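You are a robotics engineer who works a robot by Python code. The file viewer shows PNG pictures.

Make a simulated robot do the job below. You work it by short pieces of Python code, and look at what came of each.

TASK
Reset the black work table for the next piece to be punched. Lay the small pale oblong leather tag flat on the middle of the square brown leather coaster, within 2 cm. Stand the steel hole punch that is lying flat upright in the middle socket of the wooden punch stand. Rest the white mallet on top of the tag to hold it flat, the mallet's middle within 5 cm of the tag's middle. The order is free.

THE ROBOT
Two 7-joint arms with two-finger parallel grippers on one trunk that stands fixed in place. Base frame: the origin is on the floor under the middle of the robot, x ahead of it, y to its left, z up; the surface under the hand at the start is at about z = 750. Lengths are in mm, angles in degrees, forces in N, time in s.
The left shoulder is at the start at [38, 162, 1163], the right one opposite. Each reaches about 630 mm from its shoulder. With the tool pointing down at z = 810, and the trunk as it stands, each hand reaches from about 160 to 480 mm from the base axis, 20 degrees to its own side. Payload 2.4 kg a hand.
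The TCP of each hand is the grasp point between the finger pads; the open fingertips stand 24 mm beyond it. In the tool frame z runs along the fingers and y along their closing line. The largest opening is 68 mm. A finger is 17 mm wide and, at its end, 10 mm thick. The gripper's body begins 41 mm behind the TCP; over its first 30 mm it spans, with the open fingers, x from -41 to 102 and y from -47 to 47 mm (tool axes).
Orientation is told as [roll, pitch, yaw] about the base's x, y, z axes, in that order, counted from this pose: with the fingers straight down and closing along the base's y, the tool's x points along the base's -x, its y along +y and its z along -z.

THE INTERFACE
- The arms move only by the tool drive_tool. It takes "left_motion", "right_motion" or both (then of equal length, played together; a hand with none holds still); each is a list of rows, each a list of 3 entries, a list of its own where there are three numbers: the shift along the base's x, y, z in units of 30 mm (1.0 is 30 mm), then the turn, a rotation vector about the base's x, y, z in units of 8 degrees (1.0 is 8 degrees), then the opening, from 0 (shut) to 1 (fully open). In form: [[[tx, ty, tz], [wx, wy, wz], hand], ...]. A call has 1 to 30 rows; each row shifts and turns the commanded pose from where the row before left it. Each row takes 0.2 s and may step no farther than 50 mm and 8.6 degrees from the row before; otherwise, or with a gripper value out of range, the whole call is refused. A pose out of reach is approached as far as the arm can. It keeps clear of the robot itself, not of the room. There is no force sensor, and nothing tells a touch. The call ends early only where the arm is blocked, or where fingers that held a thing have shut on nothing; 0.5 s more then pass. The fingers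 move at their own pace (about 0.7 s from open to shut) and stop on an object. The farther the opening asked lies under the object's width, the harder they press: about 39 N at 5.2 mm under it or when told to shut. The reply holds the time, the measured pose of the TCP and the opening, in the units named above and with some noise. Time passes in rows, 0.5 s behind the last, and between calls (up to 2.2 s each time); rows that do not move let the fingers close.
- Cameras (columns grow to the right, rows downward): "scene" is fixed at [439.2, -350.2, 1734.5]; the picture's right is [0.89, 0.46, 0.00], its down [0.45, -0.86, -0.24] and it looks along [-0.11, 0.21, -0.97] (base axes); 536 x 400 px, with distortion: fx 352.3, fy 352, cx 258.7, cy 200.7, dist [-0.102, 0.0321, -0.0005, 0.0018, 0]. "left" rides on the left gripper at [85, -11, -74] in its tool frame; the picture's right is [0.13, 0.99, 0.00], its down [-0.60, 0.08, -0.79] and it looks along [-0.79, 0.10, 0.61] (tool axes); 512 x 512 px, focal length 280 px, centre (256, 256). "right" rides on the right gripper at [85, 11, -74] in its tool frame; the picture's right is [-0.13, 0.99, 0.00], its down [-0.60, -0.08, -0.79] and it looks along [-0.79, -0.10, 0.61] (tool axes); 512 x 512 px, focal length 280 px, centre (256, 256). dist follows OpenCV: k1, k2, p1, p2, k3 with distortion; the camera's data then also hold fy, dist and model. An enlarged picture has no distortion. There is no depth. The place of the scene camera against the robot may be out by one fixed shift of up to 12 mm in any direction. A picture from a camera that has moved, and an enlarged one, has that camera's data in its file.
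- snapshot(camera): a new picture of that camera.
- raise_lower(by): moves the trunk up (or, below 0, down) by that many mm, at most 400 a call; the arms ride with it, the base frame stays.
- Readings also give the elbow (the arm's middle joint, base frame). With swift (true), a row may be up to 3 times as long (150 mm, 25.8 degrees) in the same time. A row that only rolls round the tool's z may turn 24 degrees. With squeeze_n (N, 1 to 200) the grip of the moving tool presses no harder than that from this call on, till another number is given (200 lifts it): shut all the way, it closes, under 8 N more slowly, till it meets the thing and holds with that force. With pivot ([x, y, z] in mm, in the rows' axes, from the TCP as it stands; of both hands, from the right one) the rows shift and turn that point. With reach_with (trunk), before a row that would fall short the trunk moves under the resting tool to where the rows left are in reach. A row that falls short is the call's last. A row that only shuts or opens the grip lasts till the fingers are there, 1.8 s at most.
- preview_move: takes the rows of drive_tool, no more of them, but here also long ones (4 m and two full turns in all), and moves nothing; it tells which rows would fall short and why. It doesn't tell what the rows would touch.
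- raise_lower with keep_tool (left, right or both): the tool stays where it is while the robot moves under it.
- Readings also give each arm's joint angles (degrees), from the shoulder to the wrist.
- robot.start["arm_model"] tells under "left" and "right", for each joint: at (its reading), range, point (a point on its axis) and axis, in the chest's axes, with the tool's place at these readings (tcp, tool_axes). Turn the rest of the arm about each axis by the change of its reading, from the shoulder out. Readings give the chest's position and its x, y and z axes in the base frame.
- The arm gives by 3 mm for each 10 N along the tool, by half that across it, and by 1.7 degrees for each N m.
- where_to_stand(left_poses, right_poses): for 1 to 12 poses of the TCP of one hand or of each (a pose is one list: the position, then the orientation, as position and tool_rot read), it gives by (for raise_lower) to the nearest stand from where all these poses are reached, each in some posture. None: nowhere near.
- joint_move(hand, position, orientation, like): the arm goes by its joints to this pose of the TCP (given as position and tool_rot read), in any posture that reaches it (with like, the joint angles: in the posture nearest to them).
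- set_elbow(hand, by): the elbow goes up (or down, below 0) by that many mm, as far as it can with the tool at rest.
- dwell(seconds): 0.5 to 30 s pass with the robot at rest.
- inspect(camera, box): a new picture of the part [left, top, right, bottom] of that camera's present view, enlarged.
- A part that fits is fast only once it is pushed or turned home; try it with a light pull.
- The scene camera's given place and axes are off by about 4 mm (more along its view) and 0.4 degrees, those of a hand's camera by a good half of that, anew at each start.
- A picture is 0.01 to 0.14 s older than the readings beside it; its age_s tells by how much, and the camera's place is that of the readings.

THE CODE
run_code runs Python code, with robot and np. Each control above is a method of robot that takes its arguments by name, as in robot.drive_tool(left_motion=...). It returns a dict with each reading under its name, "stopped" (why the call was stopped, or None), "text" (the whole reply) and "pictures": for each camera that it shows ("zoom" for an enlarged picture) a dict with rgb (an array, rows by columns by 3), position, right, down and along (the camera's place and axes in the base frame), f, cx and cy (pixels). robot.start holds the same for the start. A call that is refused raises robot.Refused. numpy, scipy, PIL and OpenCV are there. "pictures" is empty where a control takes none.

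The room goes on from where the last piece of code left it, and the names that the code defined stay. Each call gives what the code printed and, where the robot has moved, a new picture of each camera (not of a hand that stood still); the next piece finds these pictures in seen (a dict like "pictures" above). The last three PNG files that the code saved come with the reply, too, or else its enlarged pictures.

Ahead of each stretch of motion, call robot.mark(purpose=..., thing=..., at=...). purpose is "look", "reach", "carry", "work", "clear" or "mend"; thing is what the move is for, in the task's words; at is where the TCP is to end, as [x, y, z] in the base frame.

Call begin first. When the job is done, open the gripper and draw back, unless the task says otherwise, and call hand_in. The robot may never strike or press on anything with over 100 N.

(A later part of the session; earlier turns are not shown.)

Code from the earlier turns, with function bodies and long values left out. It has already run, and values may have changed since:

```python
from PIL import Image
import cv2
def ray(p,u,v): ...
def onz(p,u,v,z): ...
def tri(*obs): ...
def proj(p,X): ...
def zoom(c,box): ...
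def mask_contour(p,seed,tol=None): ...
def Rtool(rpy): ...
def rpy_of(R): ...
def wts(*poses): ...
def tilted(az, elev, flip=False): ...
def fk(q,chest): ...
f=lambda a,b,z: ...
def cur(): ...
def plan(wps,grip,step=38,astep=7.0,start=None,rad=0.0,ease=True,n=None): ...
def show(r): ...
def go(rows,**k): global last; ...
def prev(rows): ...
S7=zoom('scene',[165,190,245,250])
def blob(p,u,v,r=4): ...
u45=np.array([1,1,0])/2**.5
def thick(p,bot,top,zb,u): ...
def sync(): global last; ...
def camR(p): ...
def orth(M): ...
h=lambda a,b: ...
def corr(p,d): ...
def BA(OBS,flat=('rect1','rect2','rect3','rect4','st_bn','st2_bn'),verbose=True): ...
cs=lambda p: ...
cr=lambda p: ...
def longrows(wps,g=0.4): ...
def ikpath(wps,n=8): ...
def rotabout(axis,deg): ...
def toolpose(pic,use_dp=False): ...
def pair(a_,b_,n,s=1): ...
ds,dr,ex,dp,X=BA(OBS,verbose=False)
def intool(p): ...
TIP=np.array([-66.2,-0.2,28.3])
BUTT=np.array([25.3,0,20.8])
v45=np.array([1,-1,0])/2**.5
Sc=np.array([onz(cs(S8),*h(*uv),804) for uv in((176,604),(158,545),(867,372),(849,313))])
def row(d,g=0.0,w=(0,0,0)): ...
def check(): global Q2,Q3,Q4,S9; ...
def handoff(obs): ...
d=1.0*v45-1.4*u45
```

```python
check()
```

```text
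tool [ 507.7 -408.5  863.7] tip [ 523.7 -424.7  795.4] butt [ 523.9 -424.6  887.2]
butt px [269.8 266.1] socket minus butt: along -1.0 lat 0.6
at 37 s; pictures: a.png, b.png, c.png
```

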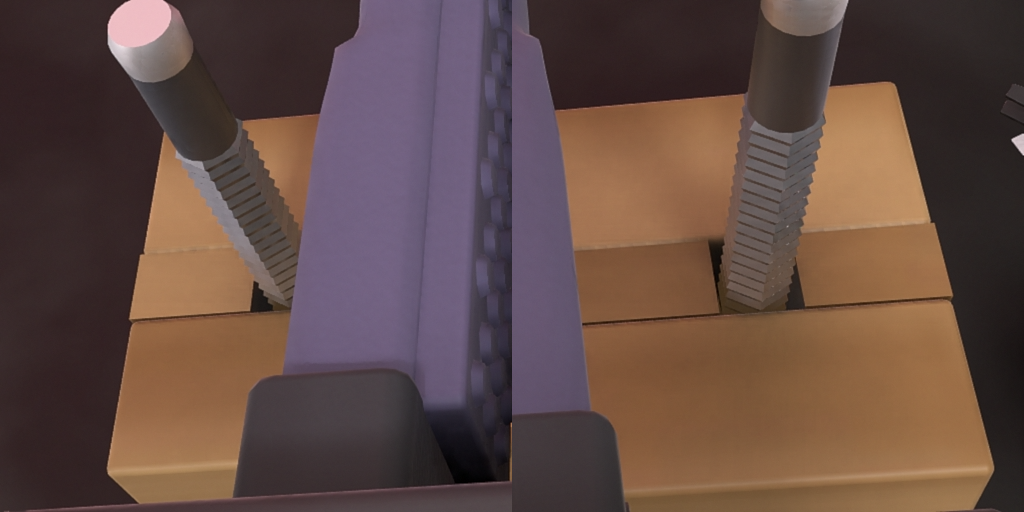

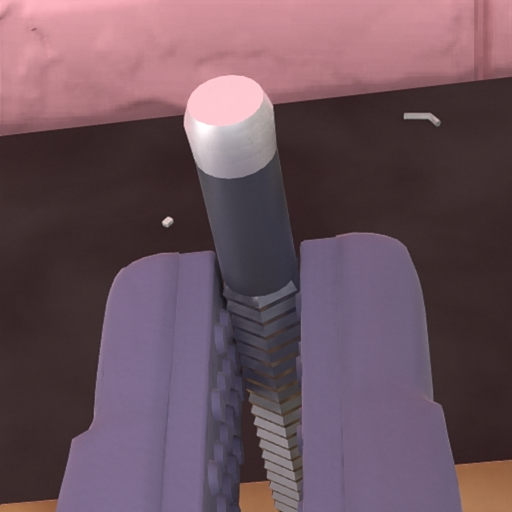

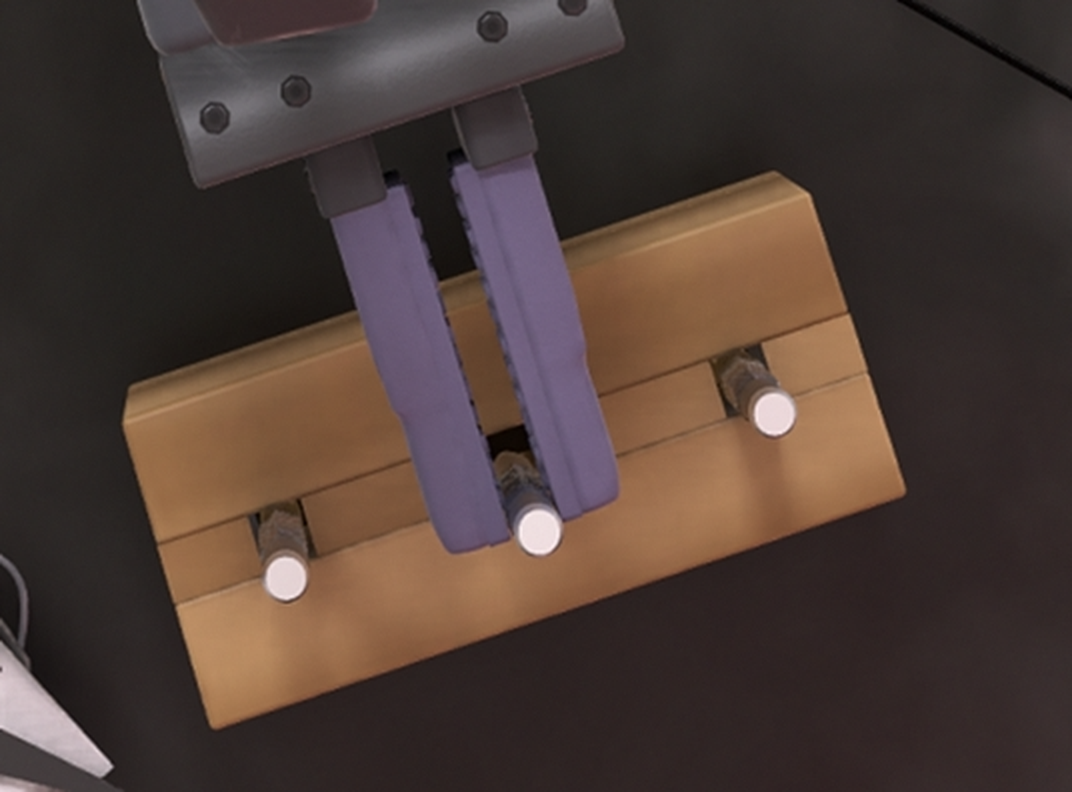

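```python
handoff([(Q3,(422,222)),(Q3,(441,297)),(Q4,(139,255)),(Q4,(130,319))])
d=-1.0*v45+0.6*u45
go([row(d+[0,0,-3])]+[row([0,0,-5])]*5+[row([0,0,-3])])
```

```text
z 804.5 socket minus tip: along -1.6 lat 1.0 dz 9.2
stopped None | pos [507.2, -407.9, 831.5] rot [3.1, 85.1, 138.1] w 6.2 
 q [72.0, 52.6, -96.9, 71.5, -15.6, -68.0, -58.3] elbow [201.4, -339.3, 967.7] chest [42.1, -1.9, 1045.0] left [390.6, 254.9, 889.4]
["right joints allow a turn about the tool's z of: [360.0, -130.0]"]
at 39 s; pictures: scene, right
```

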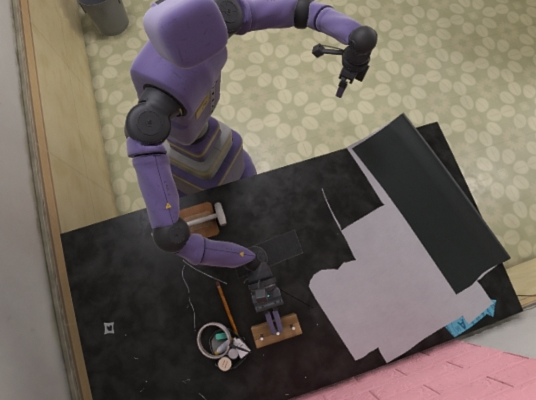

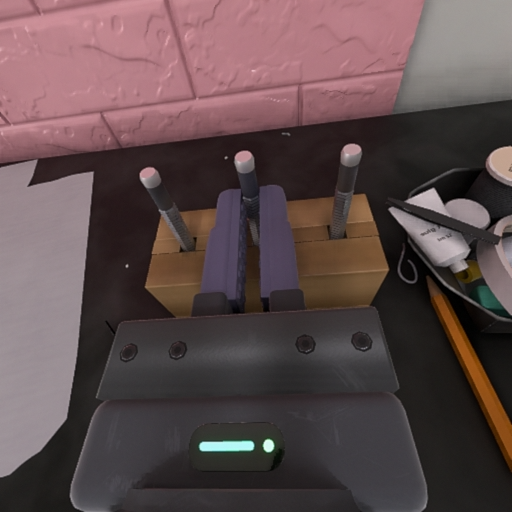

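```python
check()
```

```text
tool [ 506.8 -407.   832.8] tip [ 522.8 -423.2  764.5] butt [ 523.1 -423.   856.3]
butt px [267.5 247.4] socket minus butt: along 0.3 lat -0.8
at 39 s; pictures: a.png, b.png, c.png
```

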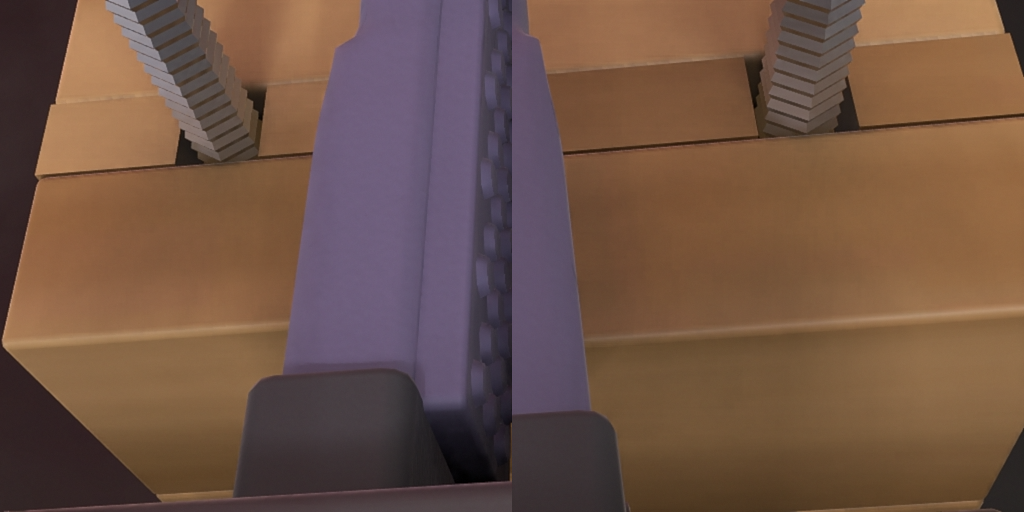

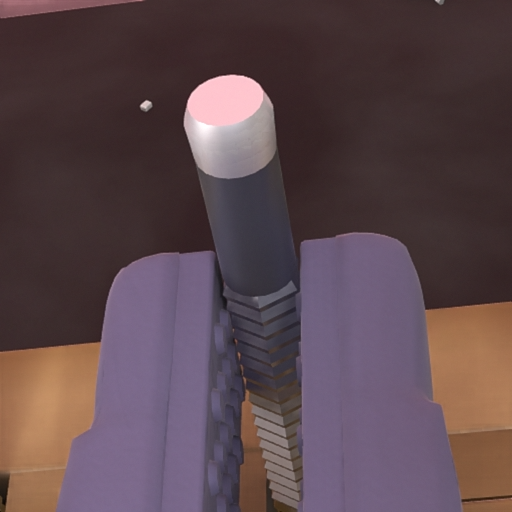

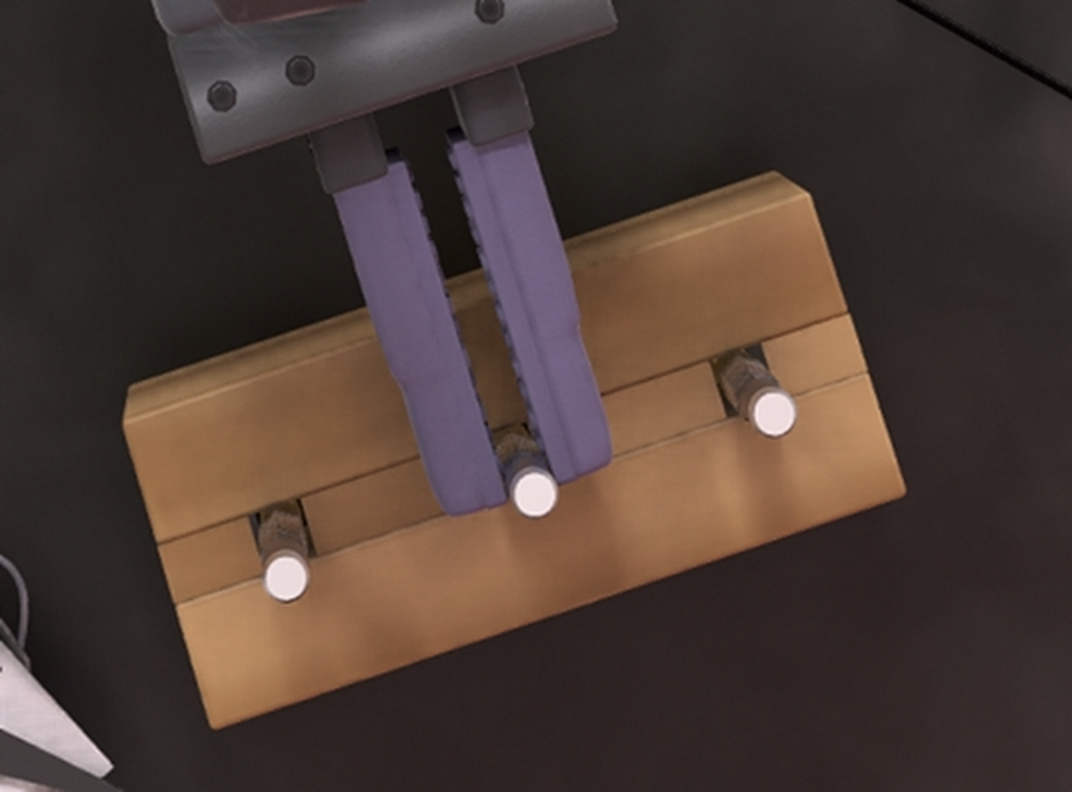

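```python
go([row([0,0,-2.5])])
p,R=cur()
end=p-85*v45+[0,0,85]
robot.mark(purpose='clear',thing='steel hole punch',at=end.tolist())
go([row([0,0,0],0.38)])
p,R=cur()
rows=plan([(p-28*v45+[0,0,8],R),(end,R)],lambda s:0.38 if s<0.45 else 1.0,step=22);prev(rows)
go(rows)
```

```text
stopped None | pos [507.6, -410.0, 830.6] rot [3.2, 85.4, 138.2] w 6.2 
 q [71.7, 52.3, -96.9, 70.8, -15.8, -67.8, -57.9] elbow [200.9, -337.1, 964.3] chest [42.0, -1.9, 1045.0] left [390.5, 255.1, 889.4]
["right joints allow a turn about the tool's z of: [360.0, -130.0]"]
stopped None | pos [507.8, -410.0, 830.1] rot [3.6, 85.3, 138.6] w 25.5 
 q [71.7, 52.2, -96.9, 70.7, -15.8, -67.8, -57.9] elbow [201.9, -335.6, 963.6] chest [42.1, -1.9, 1044.9] left [390.7, 254.9, 889.3]
["right joints allow a turn about the tool's z of: [360.0, -130.0]"]
7 rows: every row is in reach
stopped None | pos [446.9, -347.1, 914.6] rot [4.9, 85.3, 139.9] w 67.9 
 q [77.9, 66.4, -92.4, 112.4, -10.7, -92.0, -73.9] elbow [165.1, -372.5, 998.5] chest [41.5, -1.7, 1045.0] left [390.5, 255.1, 889.3]
["right joints allow a turn about the tool's z of: [350.0, -120.0]"]
at 42 s; pictures: scene, right
```

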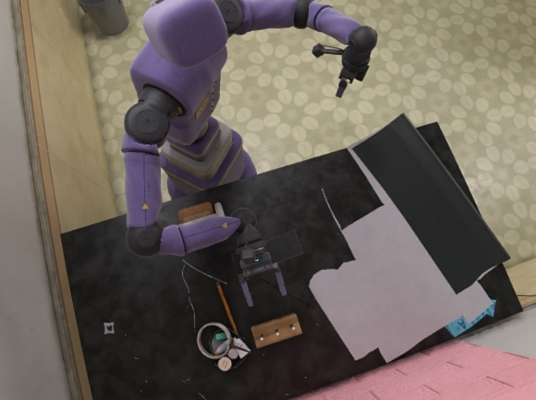

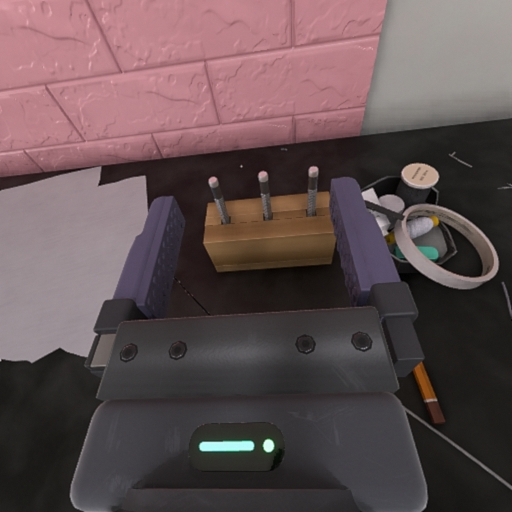

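```python
import glob,os
fs=sorted(glob.glob('*scene*'));print(fs[-8:])
T1=zoom('scene',[140,185,250,260]);T2=zoom('right',[195,150,345,300])
Image.fromarray(T1['rgb']).resize((1072,792),Image.LANCZOS).save('a.png');Image.fromarray(T2['rgb']).save('b.png')
old=Image.open(fs[-6]).convert('RGB') if len(fs)>5 else None
ims=[Image.open(f).convert('RGB').crop((140,185,250,260)).resize((550,375),Image.BICUBIC) for f in fs[-6:]]
W=Image.new('RGB',(1100,1125))
for i,m in enumerate(ims):W.paste(m,(550*(i%2),375*(i//2)))
W.save('c.png')
```

```text
[]
at 42 s; pictures: a.png, b.png, c.png
```

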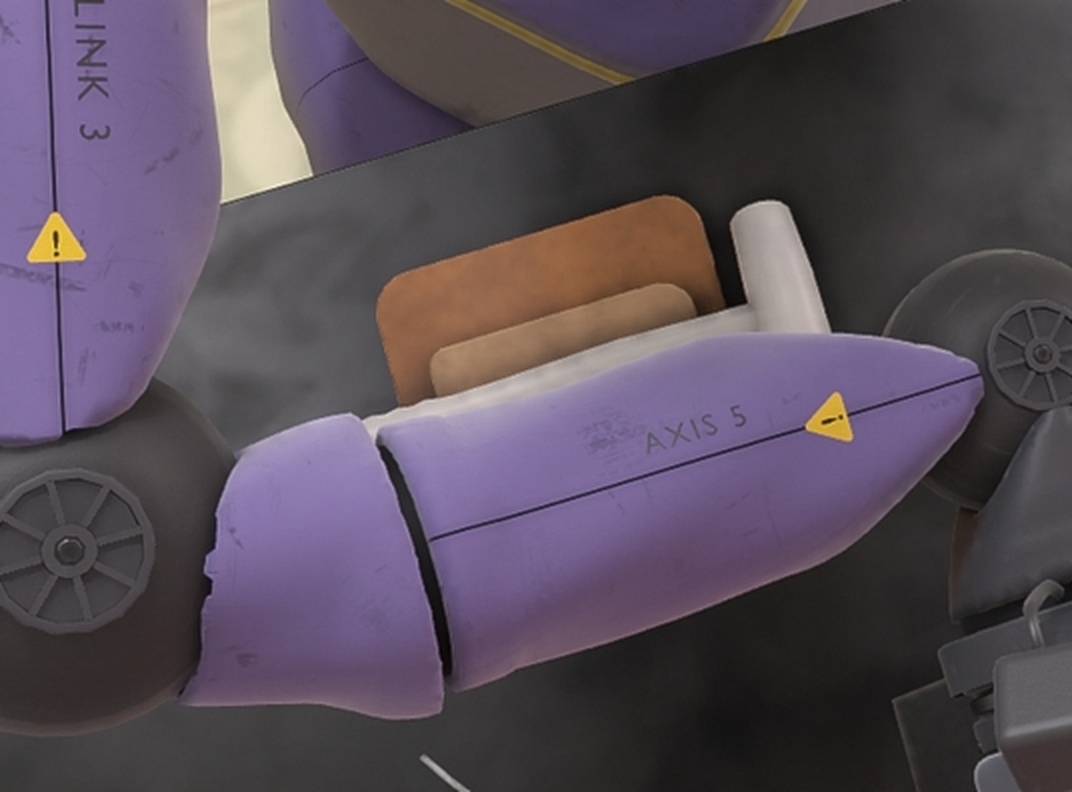

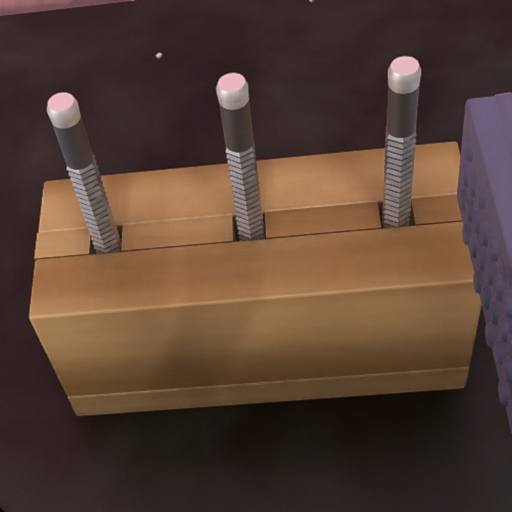

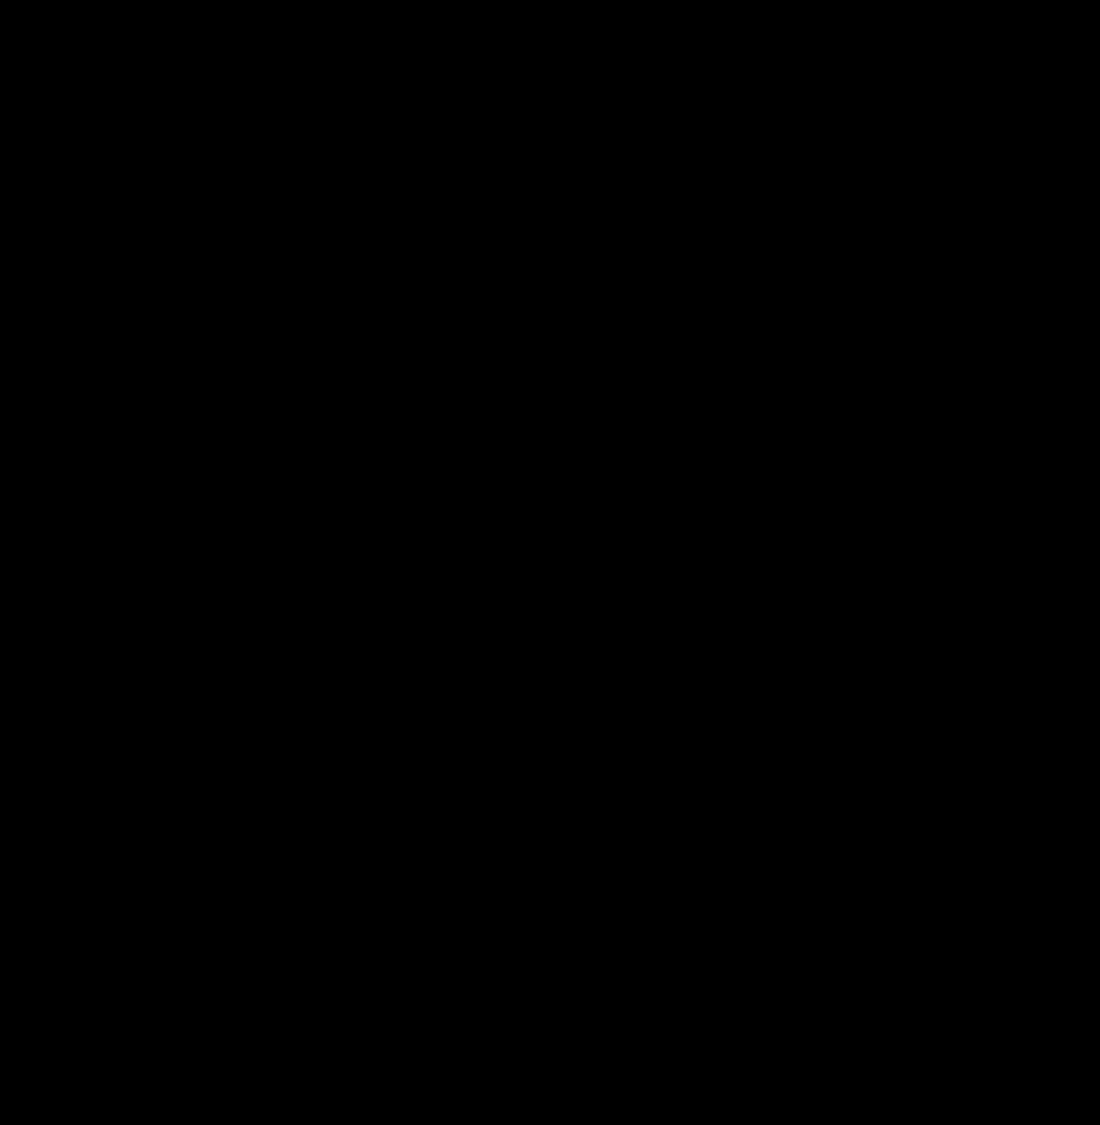

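```python
T=cs(T1);uv=lambda x,y,z:(lambda P:np.array([P@u45,P@v45]))(onz(T,x/2,y/2,z))
cu=(uv(390,360,756)[0]+uv(714,265,756)[0])/2;cv_=uv(530,233,756)[1]+50
tu=(uv(433,380,759.5)[0]+uv(695,310,759.5)[0])/2;tv=uv(550,314,759.5)[1]+22
hu=(uv(745,290,764)[0]+uv(815,272,764)[0])/2;mv=uv(560,361,765)[1]+6.3
print('coaster',cu,cv_,'tag',tu,tv,'offset',np.hypot(cu-tu,cv_-tv))
print('mallet middle',hu-94,mv,'offset',np.hypot(hu-94-tu,mv-tv))
c0=onz(cs(S7),*proj(S7,[203.8,-271.8,750]),756);print('coaster moved',np.hypot(c0@u45-cu,c0@v45-cv_))
pair(robot.start['pictures']['scene'],seen['scene'],'a.png',1.5)
```

```text
coaster -48.50859415894709 327.120214103332 tag -47.336058381855345 325.64355992133125 offset 1.8855629721068528
mallet middle -75.3216540637292 325.8113442658106 offset 27.986098642997185
coaster moved 1.5737206260730205
at 42 s; pictures: a.png
```

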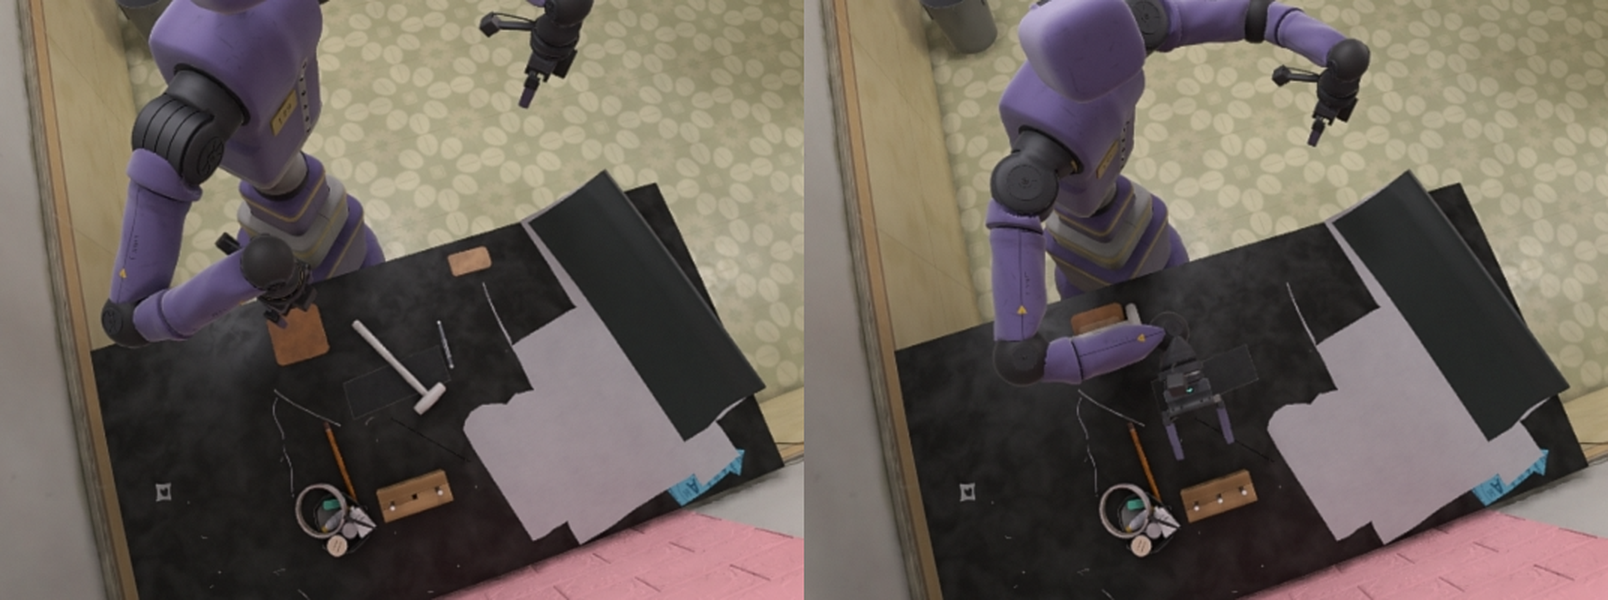

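Request:
hand_in()

```text
Handed in.
```

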